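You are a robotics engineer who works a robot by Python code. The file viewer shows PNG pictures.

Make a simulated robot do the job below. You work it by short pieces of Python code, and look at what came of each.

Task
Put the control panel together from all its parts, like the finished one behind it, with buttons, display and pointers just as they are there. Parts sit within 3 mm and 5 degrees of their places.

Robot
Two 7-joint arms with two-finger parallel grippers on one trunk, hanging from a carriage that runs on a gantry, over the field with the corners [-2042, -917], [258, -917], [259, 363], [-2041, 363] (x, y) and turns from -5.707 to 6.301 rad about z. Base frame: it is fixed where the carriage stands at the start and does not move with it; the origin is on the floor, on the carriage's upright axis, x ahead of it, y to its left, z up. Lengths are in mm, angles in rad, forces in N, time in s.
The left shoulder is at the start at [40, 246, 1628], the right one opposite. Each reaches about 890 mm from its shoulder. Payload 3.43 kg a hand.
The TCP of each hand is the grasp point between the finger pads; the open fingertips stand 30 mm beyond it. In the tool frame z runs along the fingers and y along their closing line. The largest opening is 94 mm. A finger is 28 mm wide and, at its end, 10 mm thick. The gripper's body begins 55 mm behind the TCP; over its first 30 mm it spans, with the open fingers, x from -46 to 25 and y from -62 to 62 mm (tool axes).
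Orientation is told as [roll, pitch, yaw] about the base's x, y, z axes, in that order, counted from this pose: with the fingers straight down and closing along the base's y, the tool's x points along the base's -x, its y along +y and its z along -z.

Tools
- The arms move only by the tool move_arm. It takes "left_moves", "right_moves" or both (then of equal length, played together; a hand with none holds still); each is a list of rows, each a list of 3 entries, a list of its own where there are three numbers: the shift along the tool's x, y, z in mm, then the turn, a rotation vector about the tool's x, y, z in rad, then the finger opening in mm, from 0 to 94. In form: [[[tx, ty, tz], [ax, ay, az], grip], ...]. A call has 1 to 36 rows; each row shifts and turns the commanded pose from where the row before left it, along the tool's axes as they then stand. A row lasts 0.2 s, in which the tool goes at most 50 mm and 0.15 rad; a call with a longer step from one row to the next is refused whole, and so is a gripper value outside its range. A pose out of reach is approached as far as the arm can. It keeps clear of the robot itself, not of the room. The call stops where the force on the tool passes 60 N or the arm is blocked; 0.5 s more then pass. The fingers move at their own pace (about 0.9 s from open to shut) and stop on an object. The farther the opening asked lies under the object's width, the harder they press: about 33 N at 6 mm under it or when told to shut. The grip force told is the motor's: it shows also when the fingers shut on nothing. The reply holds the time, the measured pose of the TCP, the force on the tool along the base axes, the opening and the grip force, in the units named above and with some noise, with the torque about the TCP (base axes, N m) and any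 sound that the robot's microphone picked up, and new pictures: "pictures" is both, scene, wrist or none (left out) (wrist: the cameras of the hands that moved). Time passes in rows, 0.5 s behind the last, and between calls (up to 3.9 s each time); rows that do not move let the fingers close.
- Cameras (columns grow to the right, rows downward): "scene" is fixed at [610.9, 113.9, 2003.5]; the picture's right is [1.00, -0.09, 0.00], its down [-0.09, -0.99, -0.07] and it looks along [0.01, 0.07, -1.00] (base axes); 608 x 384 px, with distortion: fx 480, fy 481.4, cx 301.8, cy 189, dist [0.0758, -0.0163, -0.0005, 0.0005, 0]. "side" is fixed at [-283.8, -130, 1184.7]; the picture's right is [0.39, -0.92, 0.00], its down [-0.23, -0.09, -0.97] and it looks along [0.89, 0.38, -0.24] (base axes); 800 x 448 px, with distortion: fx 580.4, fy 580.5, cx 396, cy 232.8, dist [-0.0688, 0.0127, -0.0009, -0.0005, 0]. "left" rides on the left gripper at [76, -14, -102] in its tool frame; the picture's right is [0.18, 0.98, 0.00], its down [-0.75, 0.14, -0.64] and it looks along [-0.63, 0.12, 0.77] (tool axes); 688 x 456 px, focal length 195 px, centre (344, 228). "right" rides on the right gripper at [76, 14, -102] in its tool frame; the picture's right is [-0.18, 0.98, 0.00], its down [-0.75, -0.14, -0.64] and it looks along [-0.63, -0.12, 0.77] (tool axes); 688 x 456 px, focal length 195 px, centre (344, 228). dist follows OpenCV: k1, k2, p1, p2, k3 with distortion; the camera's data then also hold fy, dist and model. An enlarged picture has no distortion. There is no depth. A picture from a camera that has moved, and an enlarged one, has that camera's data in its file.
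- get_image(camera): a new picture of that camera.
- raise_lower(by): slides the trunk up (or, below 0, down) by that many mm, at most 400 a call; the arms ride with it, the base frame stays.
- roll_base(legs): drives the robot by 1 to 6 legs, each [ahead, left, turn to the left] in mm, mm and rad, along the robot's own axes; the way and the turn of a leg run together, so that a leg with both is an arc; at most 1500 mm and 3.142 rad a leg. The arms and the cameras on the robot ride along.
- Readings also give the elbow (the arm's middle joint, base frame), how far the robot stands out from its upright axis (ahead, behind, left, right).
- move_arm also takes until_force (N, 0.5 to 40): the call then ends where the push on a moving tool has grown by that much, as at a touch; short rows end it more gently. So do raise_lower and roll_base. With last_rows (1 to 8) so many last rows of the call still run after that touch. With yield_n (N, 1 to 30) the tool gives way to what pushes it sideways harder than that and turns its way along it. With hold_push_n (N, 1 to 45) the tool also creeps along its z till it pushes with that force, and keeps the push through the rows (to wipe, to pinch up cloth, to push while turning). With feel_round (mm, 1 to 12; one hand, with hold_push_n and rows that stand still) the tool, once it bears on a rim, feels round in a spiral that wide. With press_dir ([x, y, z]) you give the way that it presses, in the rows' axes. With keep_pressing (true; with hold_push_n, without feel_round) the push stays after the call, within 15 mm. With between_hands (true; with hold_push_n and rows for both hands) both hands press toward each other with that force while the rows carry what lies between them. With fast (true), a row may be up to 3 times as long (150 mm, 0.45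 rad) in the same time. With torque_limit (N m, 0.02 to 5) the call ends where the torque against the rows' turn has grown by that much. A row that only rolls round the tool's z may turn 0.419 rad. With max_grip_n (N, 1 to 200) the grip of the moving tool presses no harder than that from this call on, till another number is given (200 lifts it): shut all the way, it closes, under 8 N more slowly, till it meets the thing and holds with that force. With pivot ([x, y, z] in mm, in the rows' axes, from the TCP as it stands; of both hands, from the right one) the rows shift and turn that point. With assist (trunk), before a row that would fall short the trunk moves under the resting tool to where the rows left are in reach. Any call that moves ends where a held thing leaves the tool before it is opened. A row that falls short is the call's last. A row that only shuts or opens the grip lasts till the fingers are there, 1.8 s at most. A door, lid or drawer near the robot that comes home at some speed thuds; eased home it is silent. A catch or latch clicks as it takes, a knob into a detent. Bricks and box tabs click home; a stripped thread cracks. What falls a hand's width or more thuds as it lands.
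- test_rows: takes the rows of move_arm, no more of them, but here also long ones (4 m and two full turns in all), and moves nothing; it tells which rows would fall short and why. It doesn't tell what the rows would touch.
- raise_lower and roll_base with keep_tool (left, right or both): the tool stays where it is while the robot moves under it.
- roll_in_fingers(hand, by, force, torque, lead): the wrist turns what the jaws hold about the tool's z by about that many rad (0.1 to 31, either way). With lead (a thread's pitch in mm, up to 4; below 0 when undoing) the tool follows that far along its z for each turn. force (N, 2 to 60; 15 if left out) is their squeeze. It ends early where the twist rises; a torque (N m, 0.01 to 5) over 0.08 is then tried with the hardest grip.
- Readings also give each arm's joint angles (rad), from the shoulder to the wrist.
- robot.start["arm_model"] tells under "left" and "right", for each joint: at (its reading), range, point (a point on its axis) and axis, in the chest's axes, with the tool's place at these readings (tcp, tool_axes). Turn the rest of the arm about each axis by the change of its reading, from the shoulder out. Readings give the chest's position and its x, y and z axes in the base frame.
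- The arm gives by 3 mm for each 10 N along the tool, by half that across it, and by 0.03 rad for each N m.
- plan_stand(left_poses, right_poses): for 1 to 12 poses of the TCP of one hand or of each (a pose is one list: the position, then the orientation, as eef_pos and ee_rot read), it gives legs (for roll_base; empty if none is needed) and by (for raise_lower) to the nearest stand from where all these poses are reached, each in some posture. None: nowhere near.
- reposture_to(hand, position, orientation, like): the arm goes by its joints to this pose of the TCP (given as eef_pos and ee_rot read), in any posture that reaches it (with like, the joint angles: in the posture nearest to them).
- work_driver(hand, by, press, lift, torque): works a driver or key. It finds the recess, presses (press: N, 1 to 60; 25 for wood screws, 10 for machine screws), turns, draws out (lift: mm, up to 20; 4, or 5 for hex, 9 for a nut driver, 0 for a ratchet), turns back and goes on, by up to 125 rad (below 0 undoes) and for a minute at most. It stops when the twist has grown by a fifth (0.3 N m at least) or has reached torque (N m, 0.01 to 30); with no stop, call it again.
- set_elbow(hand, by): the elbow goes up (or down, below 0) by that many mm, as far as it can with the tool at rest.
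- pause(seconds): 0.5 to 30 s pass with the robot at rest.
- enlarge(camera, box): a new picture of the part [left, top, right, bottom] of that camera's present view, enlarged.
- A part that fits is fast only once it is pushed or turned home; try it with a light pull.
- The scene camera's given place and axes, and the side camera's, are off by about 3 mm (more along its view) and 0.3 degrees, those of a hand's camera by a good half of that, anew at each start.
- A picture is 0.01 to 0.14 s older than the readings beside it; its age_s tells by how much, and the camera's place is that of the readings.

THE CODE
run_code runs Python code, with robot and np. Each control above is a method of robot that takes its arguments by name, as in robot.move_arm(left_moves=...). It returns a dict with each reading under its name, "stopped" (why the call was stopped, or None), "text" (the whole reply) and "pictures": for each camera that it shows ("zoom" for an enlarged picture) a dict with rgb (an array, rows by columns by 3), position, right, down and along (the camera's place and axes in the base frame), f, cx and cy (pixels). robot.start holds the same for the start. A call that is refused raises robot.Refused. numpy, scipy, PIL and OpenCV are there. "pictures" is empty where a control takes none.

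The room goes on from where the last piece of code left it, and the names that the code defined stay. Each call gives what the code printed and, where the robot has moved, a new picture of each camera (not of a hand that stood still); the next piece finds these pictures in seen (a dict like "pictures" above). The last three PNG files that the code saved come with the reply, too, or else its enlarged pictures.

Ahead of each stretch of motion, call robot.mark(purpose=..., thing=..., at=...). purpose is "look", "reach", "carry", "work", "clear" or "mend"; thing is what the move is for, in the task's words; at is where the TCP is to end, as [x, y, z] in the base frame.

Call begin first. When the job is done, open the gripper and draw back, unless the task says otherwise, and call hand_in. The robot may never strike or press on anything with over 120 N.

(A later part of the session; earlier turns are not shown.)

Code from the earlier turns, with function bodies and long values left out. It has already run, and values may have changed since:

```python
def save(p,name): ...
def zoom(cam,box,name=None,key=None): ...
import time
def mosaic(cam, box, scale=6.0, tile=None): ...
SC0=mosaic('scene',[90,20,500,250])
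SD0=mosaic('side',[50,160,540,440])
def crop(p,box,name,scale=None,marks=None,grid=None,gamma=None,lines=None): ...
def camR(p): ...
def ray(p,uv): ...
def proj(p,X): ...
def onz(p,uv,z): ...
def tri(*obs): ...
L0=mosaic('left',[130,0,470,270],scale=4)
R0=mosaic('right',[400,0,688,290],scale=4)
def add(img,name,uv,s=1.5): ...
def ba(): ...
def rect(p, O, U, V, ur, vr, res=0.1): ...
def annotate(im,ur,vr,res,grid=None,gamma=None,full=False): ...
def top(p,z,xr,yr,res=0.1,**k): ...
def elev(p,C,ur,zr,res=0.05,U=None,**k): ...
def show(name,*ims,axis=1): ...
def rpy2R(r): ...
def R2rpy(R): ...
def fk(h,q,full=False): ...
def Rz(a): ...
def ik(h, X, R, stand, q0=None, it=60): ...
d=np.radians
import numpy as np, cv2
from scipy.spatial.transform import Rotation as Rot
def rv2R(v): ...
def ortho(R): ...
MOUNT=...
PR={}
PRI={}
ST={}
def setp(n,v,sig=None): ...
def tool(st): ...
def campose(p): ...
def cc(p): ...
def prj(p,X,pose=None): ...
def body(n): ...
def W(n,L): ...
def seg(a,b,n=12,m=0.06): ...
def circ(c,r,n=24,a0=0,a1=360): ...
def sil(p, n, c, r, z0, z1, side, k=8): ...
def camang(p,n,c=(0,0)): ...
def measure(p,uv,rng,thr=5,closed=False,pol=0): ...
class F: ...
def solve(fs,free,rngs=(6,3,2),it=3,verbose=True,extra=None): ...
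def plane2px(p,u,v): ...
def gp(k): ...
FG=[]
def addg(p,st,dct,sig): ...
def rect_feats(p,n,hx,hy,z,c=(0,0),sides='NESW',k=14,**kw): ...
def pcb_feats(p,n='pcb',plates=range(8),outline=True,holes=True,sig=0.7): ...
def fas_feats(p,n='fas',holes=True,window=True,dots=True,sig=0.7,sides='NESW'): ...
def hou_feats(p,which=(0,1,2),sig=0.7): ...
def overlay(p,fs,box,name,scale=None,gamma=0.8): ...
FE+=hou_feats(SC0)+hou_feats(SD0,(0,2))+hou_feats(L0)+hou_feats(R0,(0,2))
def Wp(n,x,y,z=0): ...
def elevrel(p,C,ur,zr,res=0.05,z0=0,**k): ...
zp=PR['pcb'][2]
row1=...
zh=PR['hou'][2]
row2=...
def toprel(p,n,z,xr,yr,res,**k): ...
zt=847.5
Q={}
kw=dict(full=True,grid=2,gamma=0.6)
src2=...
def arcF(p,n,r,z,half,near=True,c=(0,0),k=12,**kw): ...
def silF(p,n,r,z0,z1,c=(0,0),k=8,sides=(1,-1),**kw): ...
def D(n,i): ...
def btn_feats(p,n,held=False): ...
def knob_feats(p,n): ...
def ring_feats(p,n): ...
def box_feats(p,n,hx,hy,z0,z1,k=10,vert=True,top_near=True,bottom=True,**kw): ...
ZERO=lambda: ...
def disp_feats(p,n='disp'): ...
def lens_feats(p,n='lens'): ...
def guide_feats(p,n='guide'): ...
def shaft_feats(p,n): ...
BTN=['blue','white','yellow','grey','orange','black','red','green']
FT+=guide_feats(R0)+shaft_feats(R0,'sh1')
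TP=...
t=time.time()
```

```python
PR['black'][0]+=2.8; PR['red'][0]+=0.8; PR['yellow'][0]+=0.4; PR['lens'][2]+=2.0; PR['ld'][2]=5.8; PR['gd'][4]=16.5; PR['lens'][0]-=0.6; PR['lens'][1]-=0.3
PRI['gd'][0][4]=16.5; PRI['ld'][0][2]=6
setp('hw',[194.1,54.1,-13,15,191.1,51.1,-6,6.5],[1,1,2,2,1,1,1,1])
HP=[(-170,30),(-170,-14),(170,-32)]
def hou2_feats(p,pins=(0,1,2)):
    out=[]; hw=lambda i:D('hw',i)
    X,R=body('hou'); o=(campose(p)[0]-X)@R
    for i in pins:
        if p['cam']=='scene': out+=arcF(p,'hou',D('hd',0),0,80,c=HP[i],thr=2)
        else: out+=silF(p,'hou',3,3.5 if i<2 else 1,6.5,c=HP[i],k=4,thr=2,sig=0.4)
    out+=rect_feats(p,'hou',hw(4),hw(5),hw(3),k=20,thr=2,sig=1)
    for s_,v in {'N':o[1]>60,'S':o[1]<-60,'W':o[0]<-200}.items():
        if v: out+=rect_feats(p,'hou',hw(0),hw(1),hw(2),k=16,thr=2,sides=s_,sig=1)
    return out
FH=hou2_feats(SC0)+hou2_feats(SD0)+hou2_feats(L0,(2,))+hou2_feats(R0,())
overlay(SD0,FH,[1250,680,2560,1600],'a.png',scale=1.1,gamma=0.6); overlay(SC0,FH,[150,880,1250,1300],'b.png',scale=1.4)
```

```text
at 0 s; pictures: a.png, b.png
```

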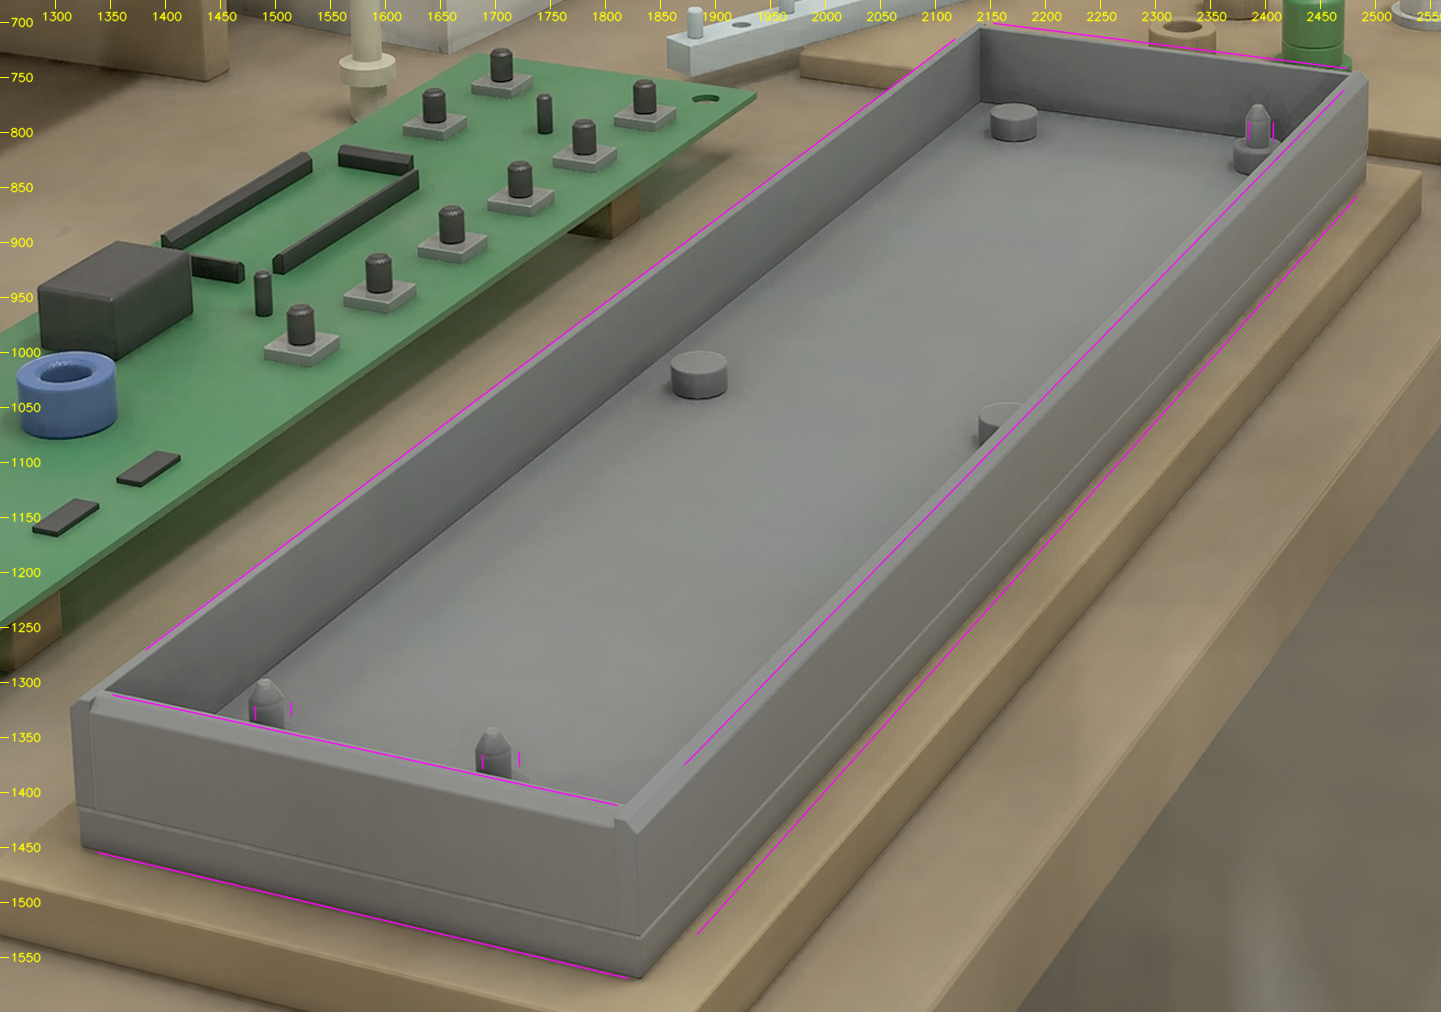

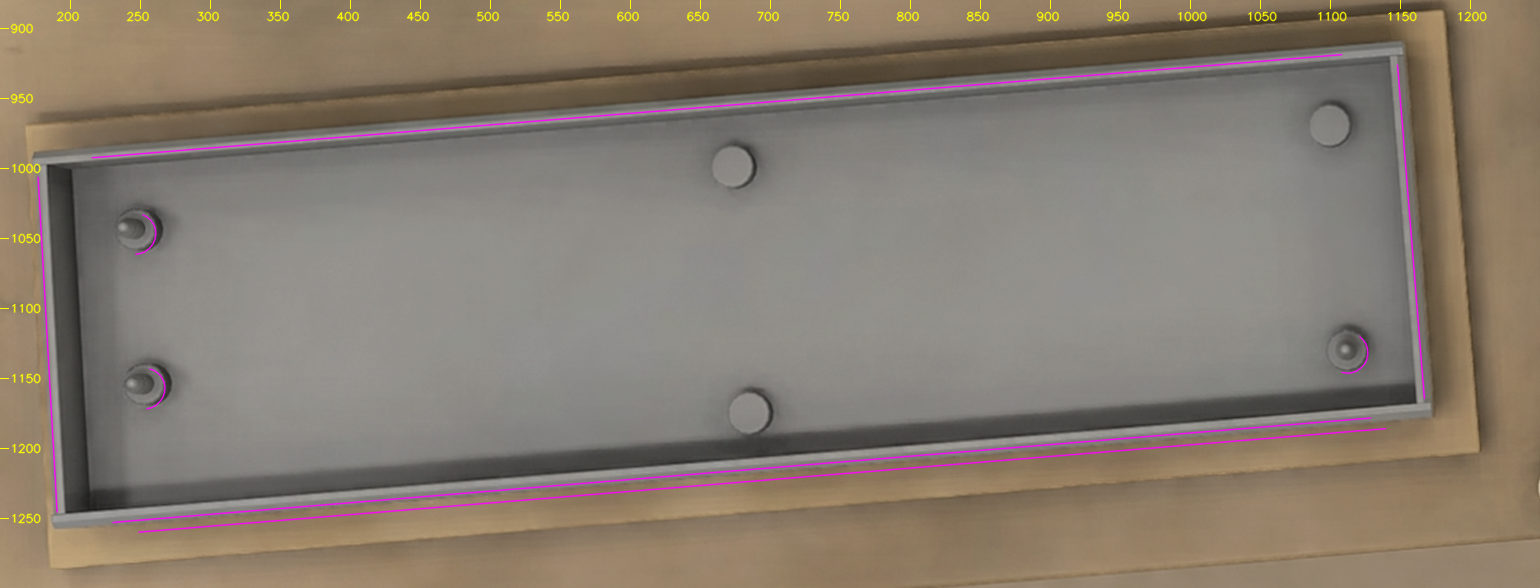

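```python
PR['hou'][:]=[383.24,182.05,865.45,0]; setp('hd',[5.8,34,32,-36],[.3,1,1,1]); setp('hw',[193,53,-13.5,14.5,189,49,-6,6.5],[1,1,2,2,1,1,1,1])
def hou_feats(p,which=(0,1,2),sig=0.7):
    out=[]
    for i in which:
        out.append(F(p,lambda i=i:W('hou',circ([(0,PR['hd'][1],0),(0,PR['hd'][3],0),(170,PR['hd'][2],0)][i],PR['hd'][0],16)),closed=True,thr=2,tag='pad',sig=sig))
    return out
FH=hou2_feats(SC0)+hou2_feats(SD0)+hou2_feats(L0,(2,))+hou2_feats(R0,())+hou_feats(SC0)+hou_feats(SD0,(0,2))+hou_feats(L0)+hou_feats(R0,(0,2))
FE=[f for f in FE if f.tag!='pad']
sd=solve(FH,['hou','hd','hw'],rngs=(4,3,2),it=2)
sd=solve(FT,TP,rngs=(2.5,2,2),it=2,verbose=False)
t=time.time()
sd=solve(FG+FE+FH+FT,['scene','side','right','left','S0R','S0L','g','pcb','pd','fas','fd','mod','hou','hd','hw']+TP,rngs=(2,2),it=1); print(time.time()-t)
overlay(SD0,FH,[1250,680,2560,1600],'a.png',scale=1.1,gamma=0.6); overlay(SD0,FT,[2260,360,2820,760],'b.png',scale=2.5); overlay(SC0,FT,[1600,640,2400,1180],'c.png',scale=1.8)
```

```text
n 537 median |r| 0.29 prior 0.4
  hou [383.23 182.14 865.43   0.06] +- [0.02 0.02 0.04 0.14]
  hd [  5.71  33.97  31.99 -36.17] +- [0.02 0.06 0.07 0.07]
  hw [192.68  52.68 -13.77  14.11 189.01  49.01  -6.     6.5 ] +- [0.23 0.1  0.16 0.05 0.04 0.03 1.   1.  ]
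n 4118 median |r| 0.26 prior 39.1
  scene [-1.81 -1.18 -3.75  2.07 -0.82 -6.31] +- [0.48 0.8  0.24 0.68 0.32 0.75]
  side [-1.96 -2.06 -0.29  0.05  3.03  2.96] +- [0.67 0.22 0.35 0.16 0.73 0.31]
  right [ 3.6  -0.58 -2.57 -2.12 -1.34  1.39] +- [0.21 0.08 0.24 0.57 0.68 0.87]
  left [-0.53 -1.46  0.08  0.6   0.58  0.5 ] +- [0.21 0.08 0.24 0.61 0.76 0.86]
  S0R [-0.2  -0.18 -0.14 -0.58 -0.13  0.51] +- [0.33 0.28 0.24 0.55 0.66 0.65]
  S0L [ 0.18  0.1  -0.03  0.46  0.06 -0.24] +- [0.33 0.28 0.23 0.57 0.66 0.64]
  g [ 24.32 -64.09  39.5   21.67  25.54   6.54 -89.13  13.61  47.95  30.15] +- [0.21 0.23 0.06 0.04 0.25 0.05 0.23 0.17 0.11 0.22]
  pcb [383.22 332.25 857.32  -0.11] +- [0.36 0.3  0.14 0.77]
  pd [180.02  41.94   1.6    3.6    5.89   2.83] +- [0.04 0.03 0.3  0.03 0.02 0.03]
  fas [ 807.09  442.34  864.4  -111.35] +- [0.4  0.39 0.15 0.8 ]
  fd [197.21  57.05  24.     9.09  33.81  12.88   2.05] +- [0.04 0.02 2.   0.05 0.09 0.08 0.02]
  mod [393.31 452.28 987.54  -0.45 959.13   0.94] +- [0.39 0.29 0.16 0.84 0.69 0.38]
  hou [383.19 182.23 865.34   0.02] +- [0.34 0.29 0.14 0.77]
  hd [  5.72  33.96  31.99 -36.18] +- [0.02 0.06 0.07 0.08]
  hw [192.67  52.66 -13.82  14.09 189.02  49.02  -6.     6.5 ] +- [0.24 0.1  0.17 0.06 0.05 0.04 1.   1.  ]
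  blue [802.42 141.86 847.45   0.  ] +- [0.35 0.39 0.14 1.  ]
  white [716.8  153.95 847.23   0.  ] +- [0.35 0.35 0.14 1.  ]
  yellow [1019.56  152.37  847.21   -0.  ] +- [0.37 0.51 0.15 1.  ]
  grey [913.4  137.3  847.37   0.  ] +- [0.36 0.45 0.14 1.  ]
  orange [760.12 137.03 847.44   0.  ] +- [0.34 0.37 0.14 1.  ]
  black [975.46 153.03 847.26  -0.  ] +- [0.36 0.49 0.15 1.  ]
  red [863.43 148.74 847.34  -0.  ] +- [0.35 0.42 0.14 1.  ]
  green [660.79 170.57 847.38  -0.  ] +- [0.34 0.33 0.14 1.  ]
  bd [10.64  8.39  5.62 24.24  9.12] +- [0.04 0.02 0.02 0.05 0.09]
  knobB [ 948.83  210.71  847.24 2367.2 ] +- [0.36 0.47 0.15 8.33]
  knobS [1049.48  223.55  847.25 1529.81] +- [ 0.38  0.53  0.2  13.34]
  kdB [21.81 22.18  1.78 19.5 ] +- [0.05 0.11 0.32 0.1 ]
  kdS [13.79 22.18  1.72 11.5 ] +- [0.06 0.17 0.34 0.1 ]
  ringB [793.26 200.48 847.26   0.  ] +- [0.35 0.39 0.16 1.  ]
  ringS [873.41 214.35 847.28  -0.  ] +- [0.35 0.43 0.16 1.  ]
  rdB [29.36 24.79  7.14] +- [0.09 0.05 0.11]
  rdS [21.37 16.65  7.14] +- [0.08 0.05 0.11]
  disp [862.25 279.51 847.8  229.13] +- [0.36 0.42 0.17 2.  ]
  dd [35.04 13.02 13.39] +- [0.09 0.05 0.16]
  lens [986.48 283.3  859.21 -58.35] +- [0.37 0.49 0.17 2.4 ]
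  ld [37.89 16.65  6.85] +- [0.08 0.07 0.14]
  guide [ 672.37  292.61  847.85 -443.26] +- [0.35 0.33 0.14 0.9 ]
  gd [85.98  5.55  8.39  2.57 16.64] +- [0.05 0.03 0.05 0.04 0.07]
  sh1 [551.01 400.41 840.62  -0.  ] +- [0.38 0.31 0.15 1.  ]
  sh2 [611.55 106.4  840.61  -0.  ] +- [0.35 0.31 0.14 1.  ]
  sd [36.86] +- [0.07]
18.381978750228882
at 0 s; pictures: a.png, b.png, c.png
```

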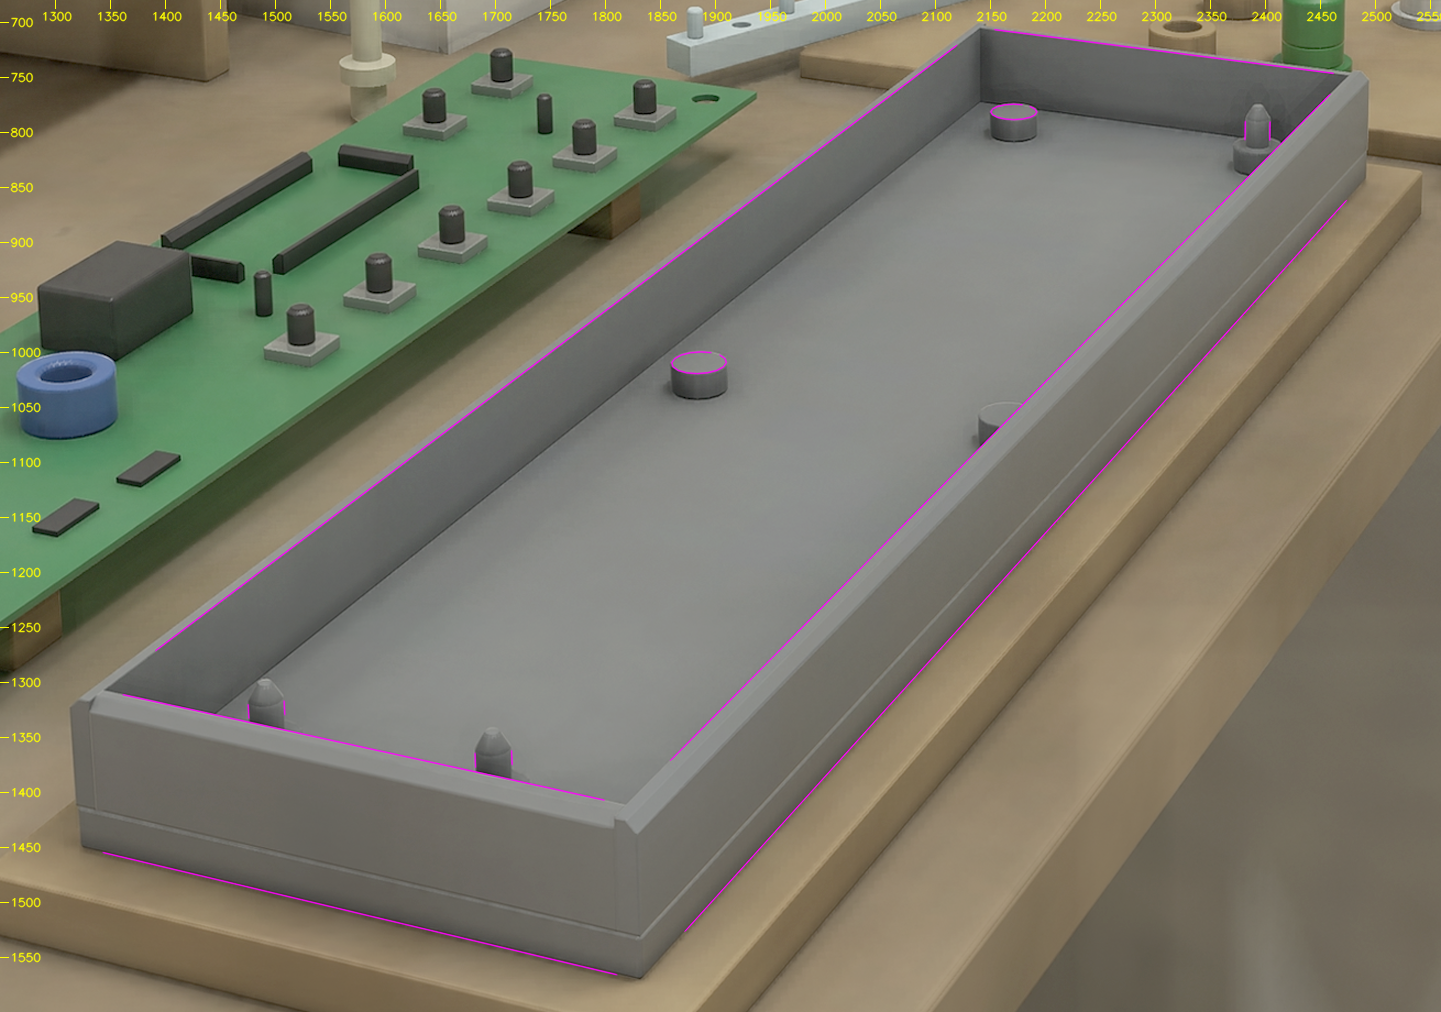

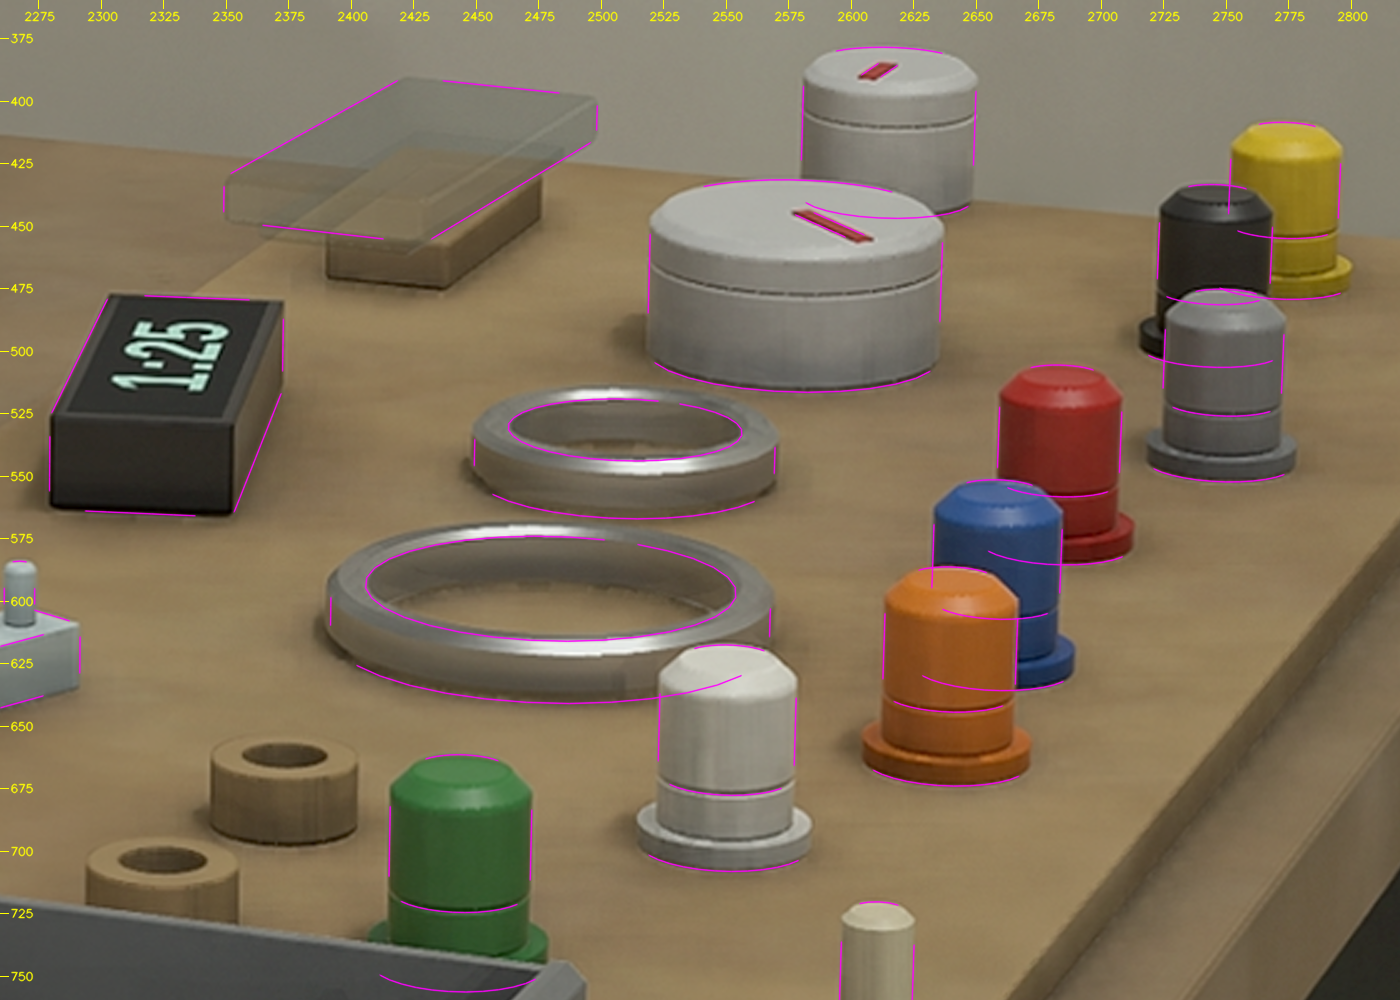

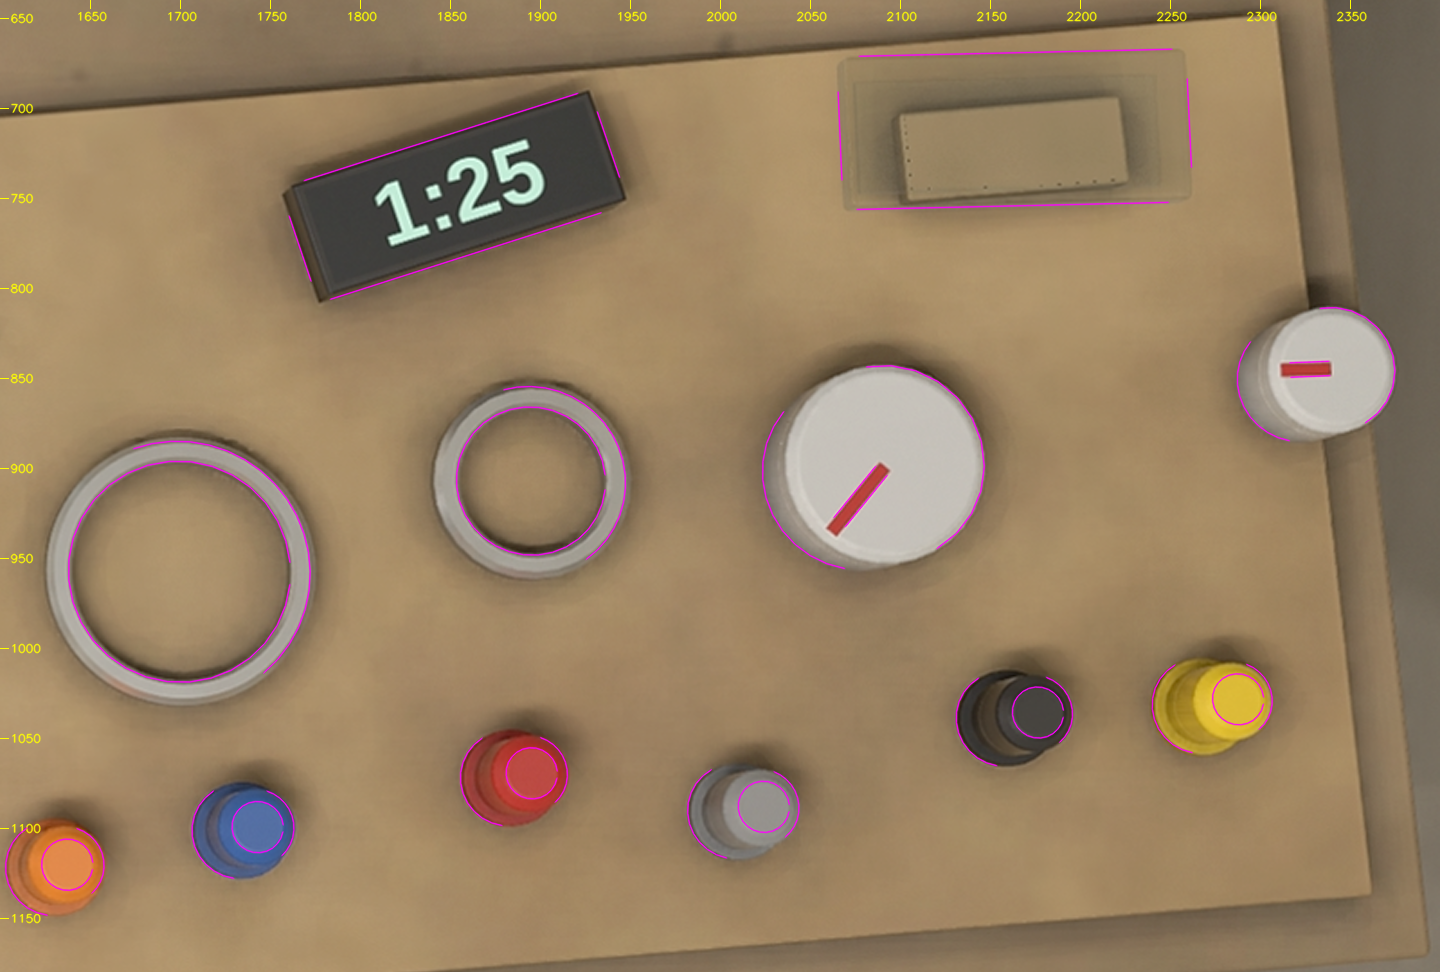

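```python
src3=r'''
LAST={}; LOG=[]
def upd(r,quiet=False):
    LAST.update({k:v for k,v in r.items() if k not in('pictures',)}); LOG.append({k:v for k,v in r.items() if k!='pictures'})
    if not quiet:
        print('t',r.get('time'),'stop',r.get('stopped'),'| R',r.get('right_eef_pos'),r.get('right_ee_rot'),'F',r.get('right_ft_force'),'M',r.get('right_moment'),'open',r.get('right_opening'),r.get('right_grasp_force'))
        std=('time','left_','right_','trunk tr','robot x','stands','chest')
        ex=[l for l in r['text'].split('\n') if not l.startswith(std)]
        if ex: print('   ',ex)
    return r
def cur(h='right'): return np.array(LAST[h+'_eef_pos'],float),rpy2R(LAST[h+'_ee_rot'])
def blend(pts,rad):
    pts=[np.array(p,float) for p in pts]; out=[pts[0]]
    rad=list(rad) if np.ndim(rad) else [rad]*(len(pts)-2)
    for i in range(1,len(pts)-1):
        a,b,c=pts[i-1:i+2]; la,lc=np.linalg.norm(b-a),np.linalg.norm(c-b)
        ra=min(rad[i-1],la*(0.9 if i==1 else 0.5)); rc=min(rad[i-1],lc*(0.9 if i==len(pts)-2 else 0.5))
        p0=b+(a-b)*ra/la; p2=b+(c-b)*rc/lc
        for t in np.linspace(0,1,30): out.append((1-t)**2*p0+2*t*(1-t)*b+t*t*p2)
    out.append(pts[-1]); out=np.array(out)
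    s=np.r_[0,np.cumsum(np.linalg.norm(np.diff(out,axis=0),axis=1))]; k=np.r_[True,np.diff(s)>1e-6]; out=out[k]; s=s[k]
    ss=np.linspace(0,s[-1],600); return np.stack([np.interp(ss,s,out[:,i]) for i in range(3)],1),ss
def path(start,way,R1=None,rad=50,rot=(0.0,1.0),vmax=235,acc=420,v0=None,v1=None,n=None,rv=None):
    """start (X,R); way: list of points. rot: span of the turn (fractions, or mm from the start and from the end if >1). v0,v1: (length, speed) near the ends"""
    X0,Ra=start; Pn,s=blend([X0]+list(way),rad); L=s[-1]; ds=s[1]
    if rv is None: rv=Rot.from_matrix((Ra if R1 is None else R1)@Ra.T).as_rotvec()
    a=rot[0] if rot[0]>1 else rot[0]*L; b=L-rot[1] if rot[1]>1 else rot[1]*L
    u=((s-a)/(b-a)).clip(0,1); e=0.2
    dv=np.minimum(1,np.minimum(u,1-u)/e); u=np.cumsum(dv); u/=u[-1]
    w=np.gradient(u,ds)*np.linalg.norm(rv)
    v=np.minimum(vmax,0.70/np.maximum(w,1e-9))
    T=np.gradient(Pn,ds,axis=0); kap=np.linalg.norm(np.gradient(T,ds,axis=0),axis=1); v=np.minimum(v,np.sqrt(acc*1.3/np.maximum(kap,1e-9)))
    if v0: v[s<v0[0]]=np.minimum(v[s<v0[0]],v0[1])
    if v1: v[s>L-v1[0]]=np.minimum(v[s>L-v1[0]],v1[1])
    v[0]=v[-1]=0
    for i in range(1,len(v)): v[i]=min(v[i],np.sqrt(v[i-1]**2+2*acc*ds))
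    for i in range(len(v)-2,-1,-1): v[i]=min(v[i],np.sqrt(v[i+1]**2+2*acc*0.7*ds))
    t=np.r_[0,np.cumsum(2*ds/(v[1:]+v[:-1]))]
    if n is None: n=max(1,int(np.ceil(t[-1]/0.2)))
    tt=np.linspace(0,t[-1],n+1)[1:]
    return [(np.array([np.interp(x,t,Pn[:,i]) for i in range(3)]),rv2R(rv*np.interp(x,t,u))@Ra) for x in tt]
def rows(start,poses,grip):
    X,R=start; out=[]
    g=list(grip) if np.ndim(grip) else [grip]*len(poses)
    g=g+[g[-1]]*(len(poses)-len(g))
    for (X2,R2),gg in zip(poses,g):
        out.append([[round(float(v),3) for v in R.T@(X2-X)],[round(float(v),5) for v in Rot.from_matrix(R.T@R2).as_rotvec()],float(gg)]); X,R=X2,R2
    return out
def still(g,n=1): return [[[0,0,0],[0,0,0],float(g)] for _ in range(n)]
def mv(rw,**k):
    k.setdefault('pictures','none'); return upd(robot.move_arm(right_moves=rw,**k))
def test(rw,h='right'):
    r=robot.test_rows(**{h+'_moves':rw}); print('test',len(rw),'rows:',r['text'][:400]); return r
def mark(purpose,thing,at): robot.mark(purpose=purpose,thing=thing,at=[round(float(v),1) for v in at])
def Ry(yaw): return rpy2R([0,0,yaw])
'''
open('fw3.py','w').write(src3); exec(src3); upd(robot.start,True)
stand=(256,30,d(78),1420)
targets=[((366,350,890),(0,0,0)),((366,200,900),(0,0,0)),((551,400,892),(0,d(-25),d(90))),((323,182,920),(0,d(-25),d(90))),((248,182,920),(0,0,0)),((611,106,892),(0,0,0)),((672,292,880),(0,0,d(-25))),
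((660,170,890),(0,0,0)),((1020,152,890),(0,0,0)),((540,203,915),(0,0,0)),((842,414,890),(0,0,0)),((986,283,890),(0,0,0)),((1049,224,885),(0,0,d(88))),((1049,224,885),(0,0,d(20))),((949,211,885),(0,0,d(80))),((248,182,925),(0,0,d(-56)))]
for X,r in targets:
    q,e,m,p=ik('right',X,rpy2R(r),stand); print(X,np.degrees(r).round(),q,round(e,1),round(m,2),p[3].round())
for X,pt in [((500,380,-270),-55),((470,380,-280),-45),((440,330,-290),-45),((420,400,-290),-45)]:
    Xw=Rz(stand[2])@np.array(X)+[stand[0],stand[1],stand[3]]
    q,e,m,p=ik('left',Xw,Rz(stand[2])@rpy2R([0,d(pt),0]),stand); print(Xw,q,round(e,1),round(m,2),p[3].round(),p[5].round())
```

```text
(366, 350, 890) [0. 0. 0.] [-0.02  0.09 -0.78  1.73  0.59 -1.67  1.56] 0.0 0.34 [ 518.   32. 1080.]
(366, 200, 900) [0. 0. 0.] [-0.2   0.43 -1.06  2.09  0.61 -1.63  1.86] 0.0 0.38 [ 610.  -53. 1104.]
(551, 400, 892) [  0. -25.  90.] [-0.23  0.15 -0.08  1.85 -0.38 -1.14  0.32] 0.0 0.55 [ 543.  -38. 1087.]
(323, 182, 920) [  0. -25.  90.] [ 0.74  0.44 -2.13  2.16 -0.06 -1.56  1.94] 0.0 0.35 [ 665.  190. 1174.]
(248, 182, 920) [0. 0. 0.] [ 0.08  0.26 -1.47  1.96  0.62 -1.75  2.22] 0.0 0.26 [ 566.   36. 1086.]
(611, 106, 892) [0. 0. 0.] [-0.61 -0.32  0.27  2.19  1.03 -1.46 -0.07] 0.0 0.08 [ 375. -120. 1138.]
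(672, 292, 880) [  0.   0. -25.] [-0.19  0.01  0.16  1.81  0.62 -1.63  1.02] 0.0 0.37 [ 505.  -17. 1082.]
(660, 170, 890) [0. 0. 0.] [-0.47 -0.13  0.28  2.07  0.79 -1.59  0.27] 0.0 0.27 [ 445.  -98. 1106.]
(1020, 152, 890) [0. 0. 0.] [ 0.23  0.39  1.04  1.08  0.23 -1.52  0.05] 0.0 0.48 [ 672.   69. 1128.]
(540, 203, 915) [0. 0. 0.] [-0.58  0.19 -0.24  2.21  0.62 -1.61  1.05] 0.0 0.3 [ 529. -147. 1124.]
(842, 414, 890) [0. 0. 0.] [ 0.37  0.17  0.43  1.14  0.31 -1.54  0.6 ] 0.0 0.47 [ 604.  148. 1121.]
(986, 283, 890) [0. 0. 0.] [ 0.37  0.36  0.77  0.98  0.23 -1.49  0.29] 0.0 0.52 [ 670.  120. 1140.]
(1049, 224, 885) [ 0.  0. 88.] [ 0.36  0.6   0.86  0.69 -0.35 -1.36 -0.84] 0.0 0.65 [ 734.   85. 1178.]
(1049, 224, 885) [ 0.  0. 20.] [ 0.41  0.53  0.89  0.73  0.07 -1.39 -0.05] 0.0 0.62 [ 721.  103. 1171.]
(949, 211, 885) [ 0.  0. 80.] [ 0.16  0.24  0.98  1.29 -0.31 -1.58 -0.72] 0.0 0.43 [ 623.   63. 1104.]
(248, 182, 925) [  0.   0. -56.] [ 0.25  0.21 -1.7   1.93  1.09 -1.83  2.96] 0.0 0.04 [ 562.   89. 1092.]
[ -11.74  598.08 1150.  ] [ 0.63 -0.4   0.79  2.14  1.45 -1.48 -2.35] 75.9 0.0 [ 176.  298. 1173.] [ -73.  442. 1272.]
[ -17.98  568.74 1140.  ] [ 0.18 -0.18  0.34  2.22  1.09 -1.63 -1.46] 0.0 0.22 [  91.  198. 1096.] [ -46.  437. 1274.]
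[  24.69  529.   1130.  ] [ 0.01 -0.2   0.15  2.35  1.14 -1.54 -1.39] 0.0 0.16 [  91.  142. 1087.] [  -3.  398. 1264.]
[ -47.94  523.99 1130.  ] [ 0.12 -0.2   0.45  2.31  1.15 -1.71 -1.61] 0.0 0.2 [  90.  174. 1091.] [ -76.  393. 1264.]
at 0 s; pictures: none, as the robot has not moved
```

```python
th=d(80); tgt=np.array([254.,12.,0])
v=Rz(-th/2)@tgt/(np.sin(th/2)/(th/2)); print(v)
relay=W('pcb',[-17.3,18.2,0]); print(relay)
mark('reach','circuit board',relay+[0,0,33])
r=upd(robot.roll_base(legs=[[float(v[0]),float(v[1]),float(th)]])); print(r['text'])
```

```text
[ 219.71 -167.34    0.  ]
[365.92 350.45 857.32]
t 3.9 stop None | R [416.7, 442.4, 1131.2] [0.0, 0.001, 1.381] F [-0.8, -0.1, -0.4] M [-0.01, -0.01, -0.03] open 93.9 0.1
    ['cut short: leg 1']
time: 3.9
left_eef_pos: [-63.9, 543.6, 1145.8]
left_ee_rot: [-0.001, 0.0, 1.381]
left_ft_force: [-0.2, 0.6, 0.7]
left_moment: [0.0, -0.02, -0.05]
left_opening: 94.1
left_grasp_force: 0.0
left_joint angles: [0.175, 0.087, 0.318, 1.555, 0.157, -1.752, -0.482]
left_elbow: [0.2, 188.1, 1301.9]
right_eef_pos: [416.7, 442.4, 1131.2]
right_ee_rot: [0.0, 0.001, 1.381]
right_ft_force: [-0.8, -0.1, -0.4]
right_moment: [-0.01, -0.01, -0.03]
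right_opening: 93.9
right_grasp_force: 0.1
right_joint angles: [0.154, -0.066, -0.365, 1.548, -0.047, -1.716, 0.417]
right_elbow: [485.9, 87.2, 1298.9]
trunk travel left (down, up): [-781.0, 0.0]
robot x, y, heading: [254.5, 10.4, 1.382]
stands out: [517.0, 94.0, 474.0, 307.0]
chest position: [253.7, 9.7, 1628.4]
chest axes: [[0.189, 0.982, 0.0], [-0.982, 0.189, -0.0001], [-0.0001, 0.0, 1.0]]
cut short: leg 1
at 4 s; pictures: scene, right, left, side
```

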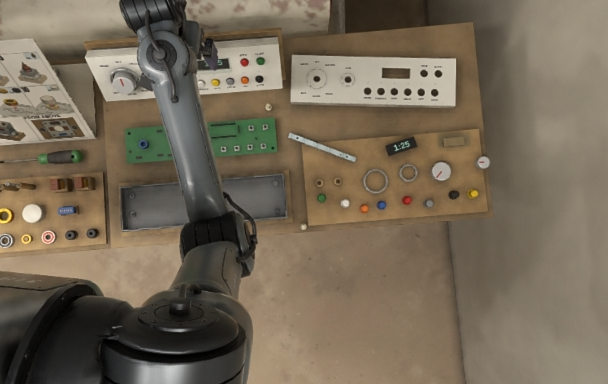

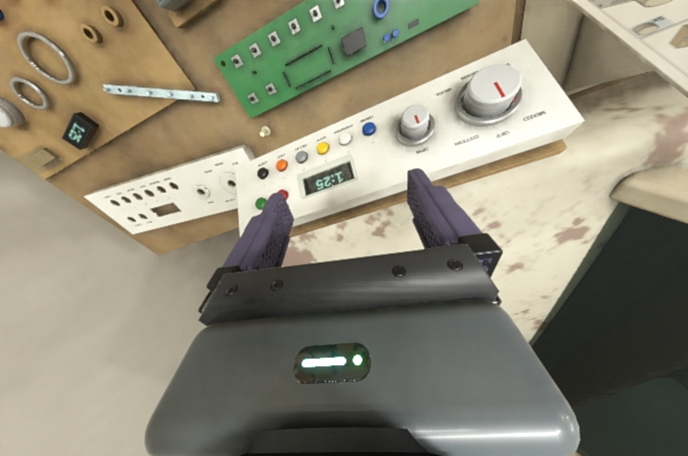

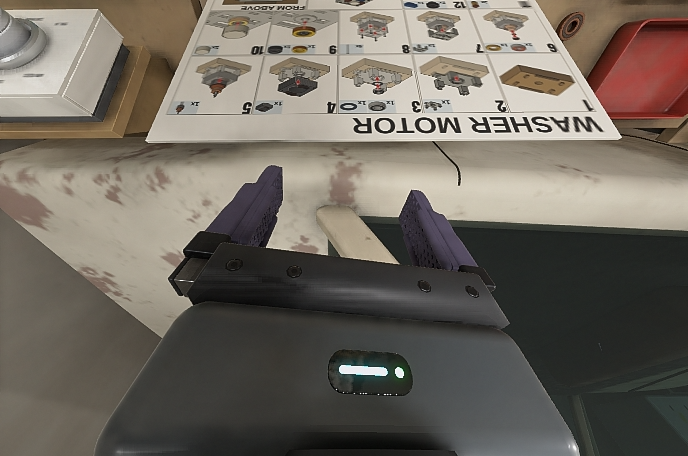

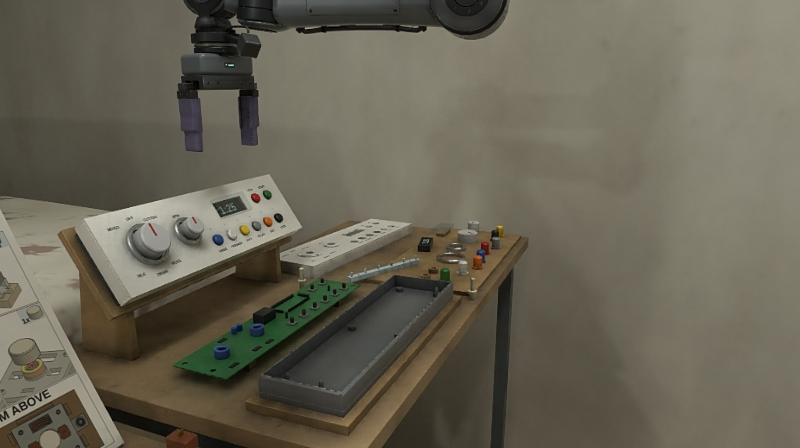

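```python
def newstand(name,h='right',pic=None):
    X,R=cur(h)
    if pic is not None:
        m,Rm=MOUNT[h]; Rc=camR(pic)@Rm.T; Xc=np.array(pic['position'])-Rc@m
        CAMLOG.append((h,name,R.T@(Xc-X),Rot.from_matrix(R.T@Rc).as_rotvec()*1e3,X,R,Xc,Rc))
        print('cam-derived minus reading (tool axes)',CAMLOG[-1][2],CAMLOG[-1][3])
    ST[name]=(X,R); setp(name,np.zeros(6),[.5,.5,.5,1,1,1])
CAMLOG=[]
R1=mosaic('right',[10,0,600,260],scale=5); newstand('S1R',pic=R1); R1['st']='S1R'
Lx=zoom('left',[0,0,200,130]); newstand('S1L','left',pic=Lx)
F1=pcb_feats(R1)+fas_feats(R1,'mod',holes=False,window=False)+fas_feats(R1)+guide_feats(R1)+ring_feats(R1,'ringB')+ring_feats(R1,'ringS')+disp_feats(R1)
sd=solve(F1,['S1R'],rngs=(8,5,3,2),it=2)
overlay(R1,F1,[0,0,R1['rgb'].shape[1],R1['rgb'].shape[0]],'a.png',scale=0.6)
```

```text
cam-derived minus reading (tool axes) [ 0.72 -0.87  1.4 ] [ 0.42 -0.98 -1.53]
cam-derived minus reading (tool axes) [1.33 1.2  0.94] [-1.24  0.62  0.26]
n 763 median |r| 0.29 prior 8.6
  S1R [-0.7   0.21 -1.03  0.65 -1.24  0.48] +- [0.03 0.03 0.03 0.14 0.08 0.05]
at 4 s; pictures: a.png
```

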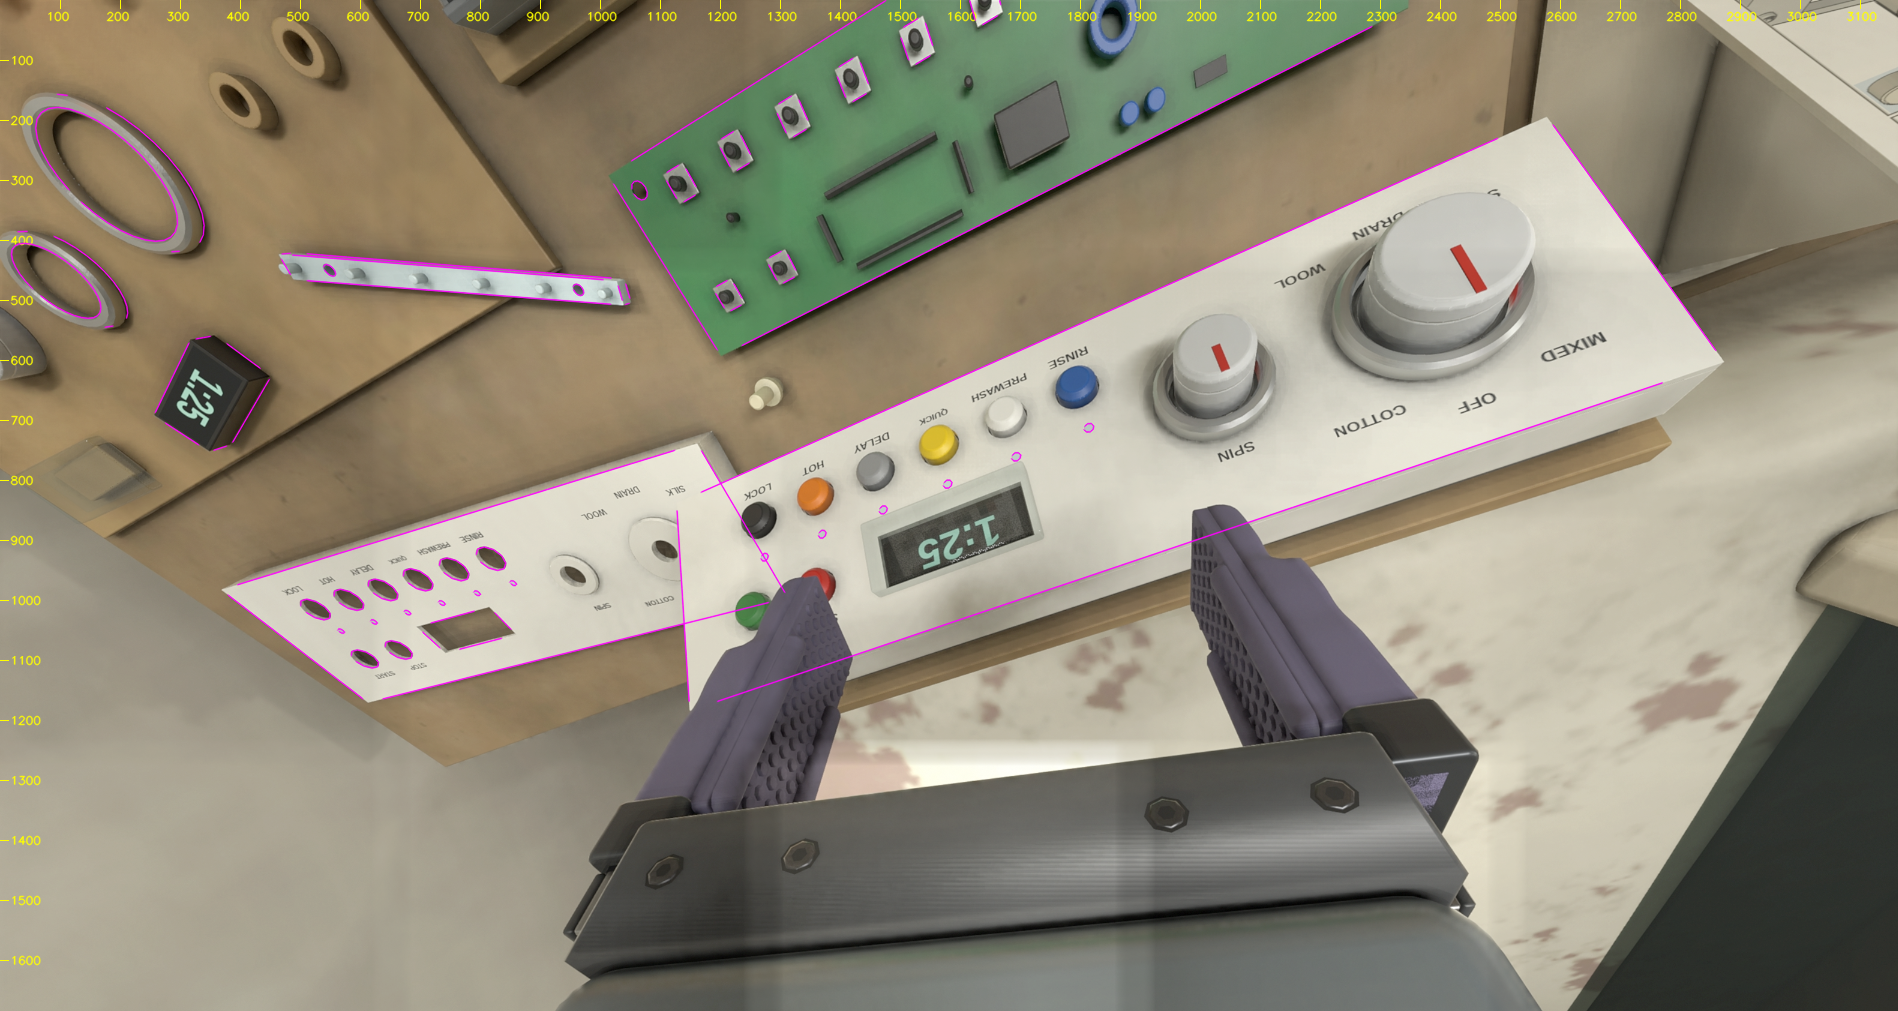

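```python
C=np.array(LAST['chest position']); H=Rz(LAST['robot x, y, heading'][2])
for q in ([0.2,0.09,0.32,2.1,0.157,-1.62,-0.48],[0.1,0.09,0.32,2.2,0.157,-1.65,-0.48],[0.05,0.12,0.3,2.25,0.157,-1.7,-0.48]):
    x,Rq,p,a=fk('left',q,True); print(H@x+C-[0,0,208],(H@Rq)[:,2],H@p[3]+C-[0,0,208],H@p[5]+C-[0,0,208], 'cam',H@(x+Rq@[76,-14,-102])+C-[0,0,208])
x,Rq=fk('left',[0.15,0.09,0.32,2.2,0.157,-1.62,-0.48]); XL,RL=H@x+C,H@Rq; print(XL-[0,0,208])
sR=tool('S1R'); sL=cur('left')
pr=path(sR,[[relay[0],relay[1],1150]],Ry(0),vmax=200); n=len(pr)
pl=path(sL,[XL],RL,n=n)
rR=rows(sR,pr,32); rL=rows(sL,pl,94); print(n)
print(robot.test_rows(left_moves=rL,right_moves=rR)['text'])
```

```text
[ -69.12  599.25 1173.11] [-0.1   0.64 -0.77] [  -2.15  196.96 1096.44] [ -50.16  478.52 1318.59] cam [ -62.41  474.81 1202.17]
[ -69.93  562.99 1163.95] [-0.12  0.61 -0.78] [  -8.31  164.72 1088.49] [ -47.96  446.28 1312.27] cam [ -63.16  439.37 1196.35]
[ -68.38  542.12 1160.94] [-0.13  0.58 -0.8 ] [ -20.73  150.25 1087.04] [ -43.76  431.55 1313.48] cam [ -63.22  419.92 1198.58]
[ -68.95  579.06 1190.21]
12
every row is in reach
at 4 s; pictures: scene, side
```

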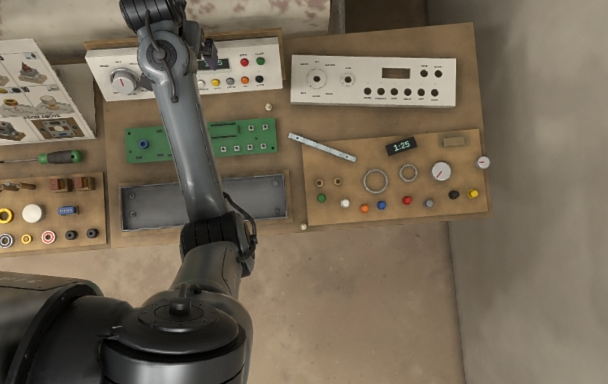

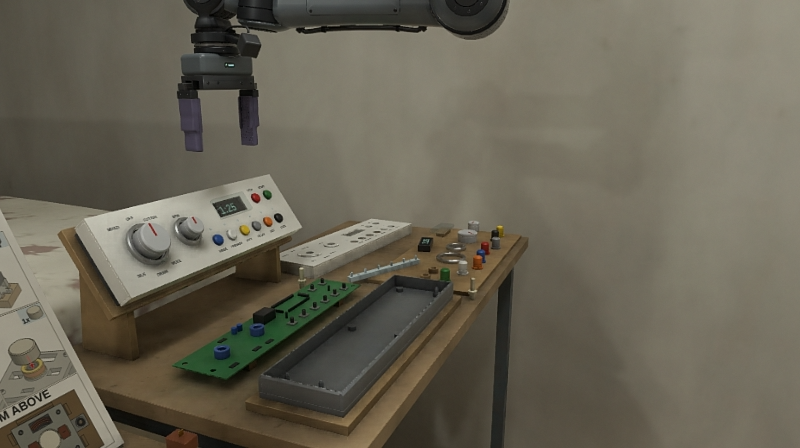

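```python
Lf=robot.get_image(camera='left')['pictures']['left']
Xp,e=tri((Lf,(318,212)),(cc(R1),(2990,980))); print('pillar foot',Xp,e)
x,Rq=fk('left',[0.08,0.12,0.3,2.25,0.157,-1.68,-0.48]); XL,RL=H@x+C,H@Rq; print(XL-[0,0,208])
assert Xp[1]>640
pl=path(sL,[XL],RL,n=n); rL=rows(sL,pl,94)
print(robot.test_rows(left_moves=rL,right_moves=rR)['text'])
r=upd(robot.move_arm(left_moves=rL,right_moves=rR,pictures='none')); print(r['left_eef_pos'],r['left_elbow'],r['right_elbow'],r['chest position'])
```

```text
pillar foot [ -6.39 715.59 910.66] [11.175810296300375, 11.175810296300256]
[ -67.69  552.45 1176.1 ]
every row is in reach
t 7.2 stop None | R [365.9, 350.7, 1149.1] [0.003, -0.001, -0.001] F [0.1, 1.0, 0.3] M [0.02, -0.03, -0.02] open 31.9 0.1
    ["left joints allow a turn about the tool's z of: [2.967, -4.014]", "right joints allow a turn about the tool's z of: [1.745, -1.745]"]
[-68.4, 552.3, 1384.0] [-57.5, 163.8, 1305.0] [531.6, 46.5, 1291.0] [253.8, 9.8, 1628.2]
at 7 s; pictures: scene, right, left, side
```

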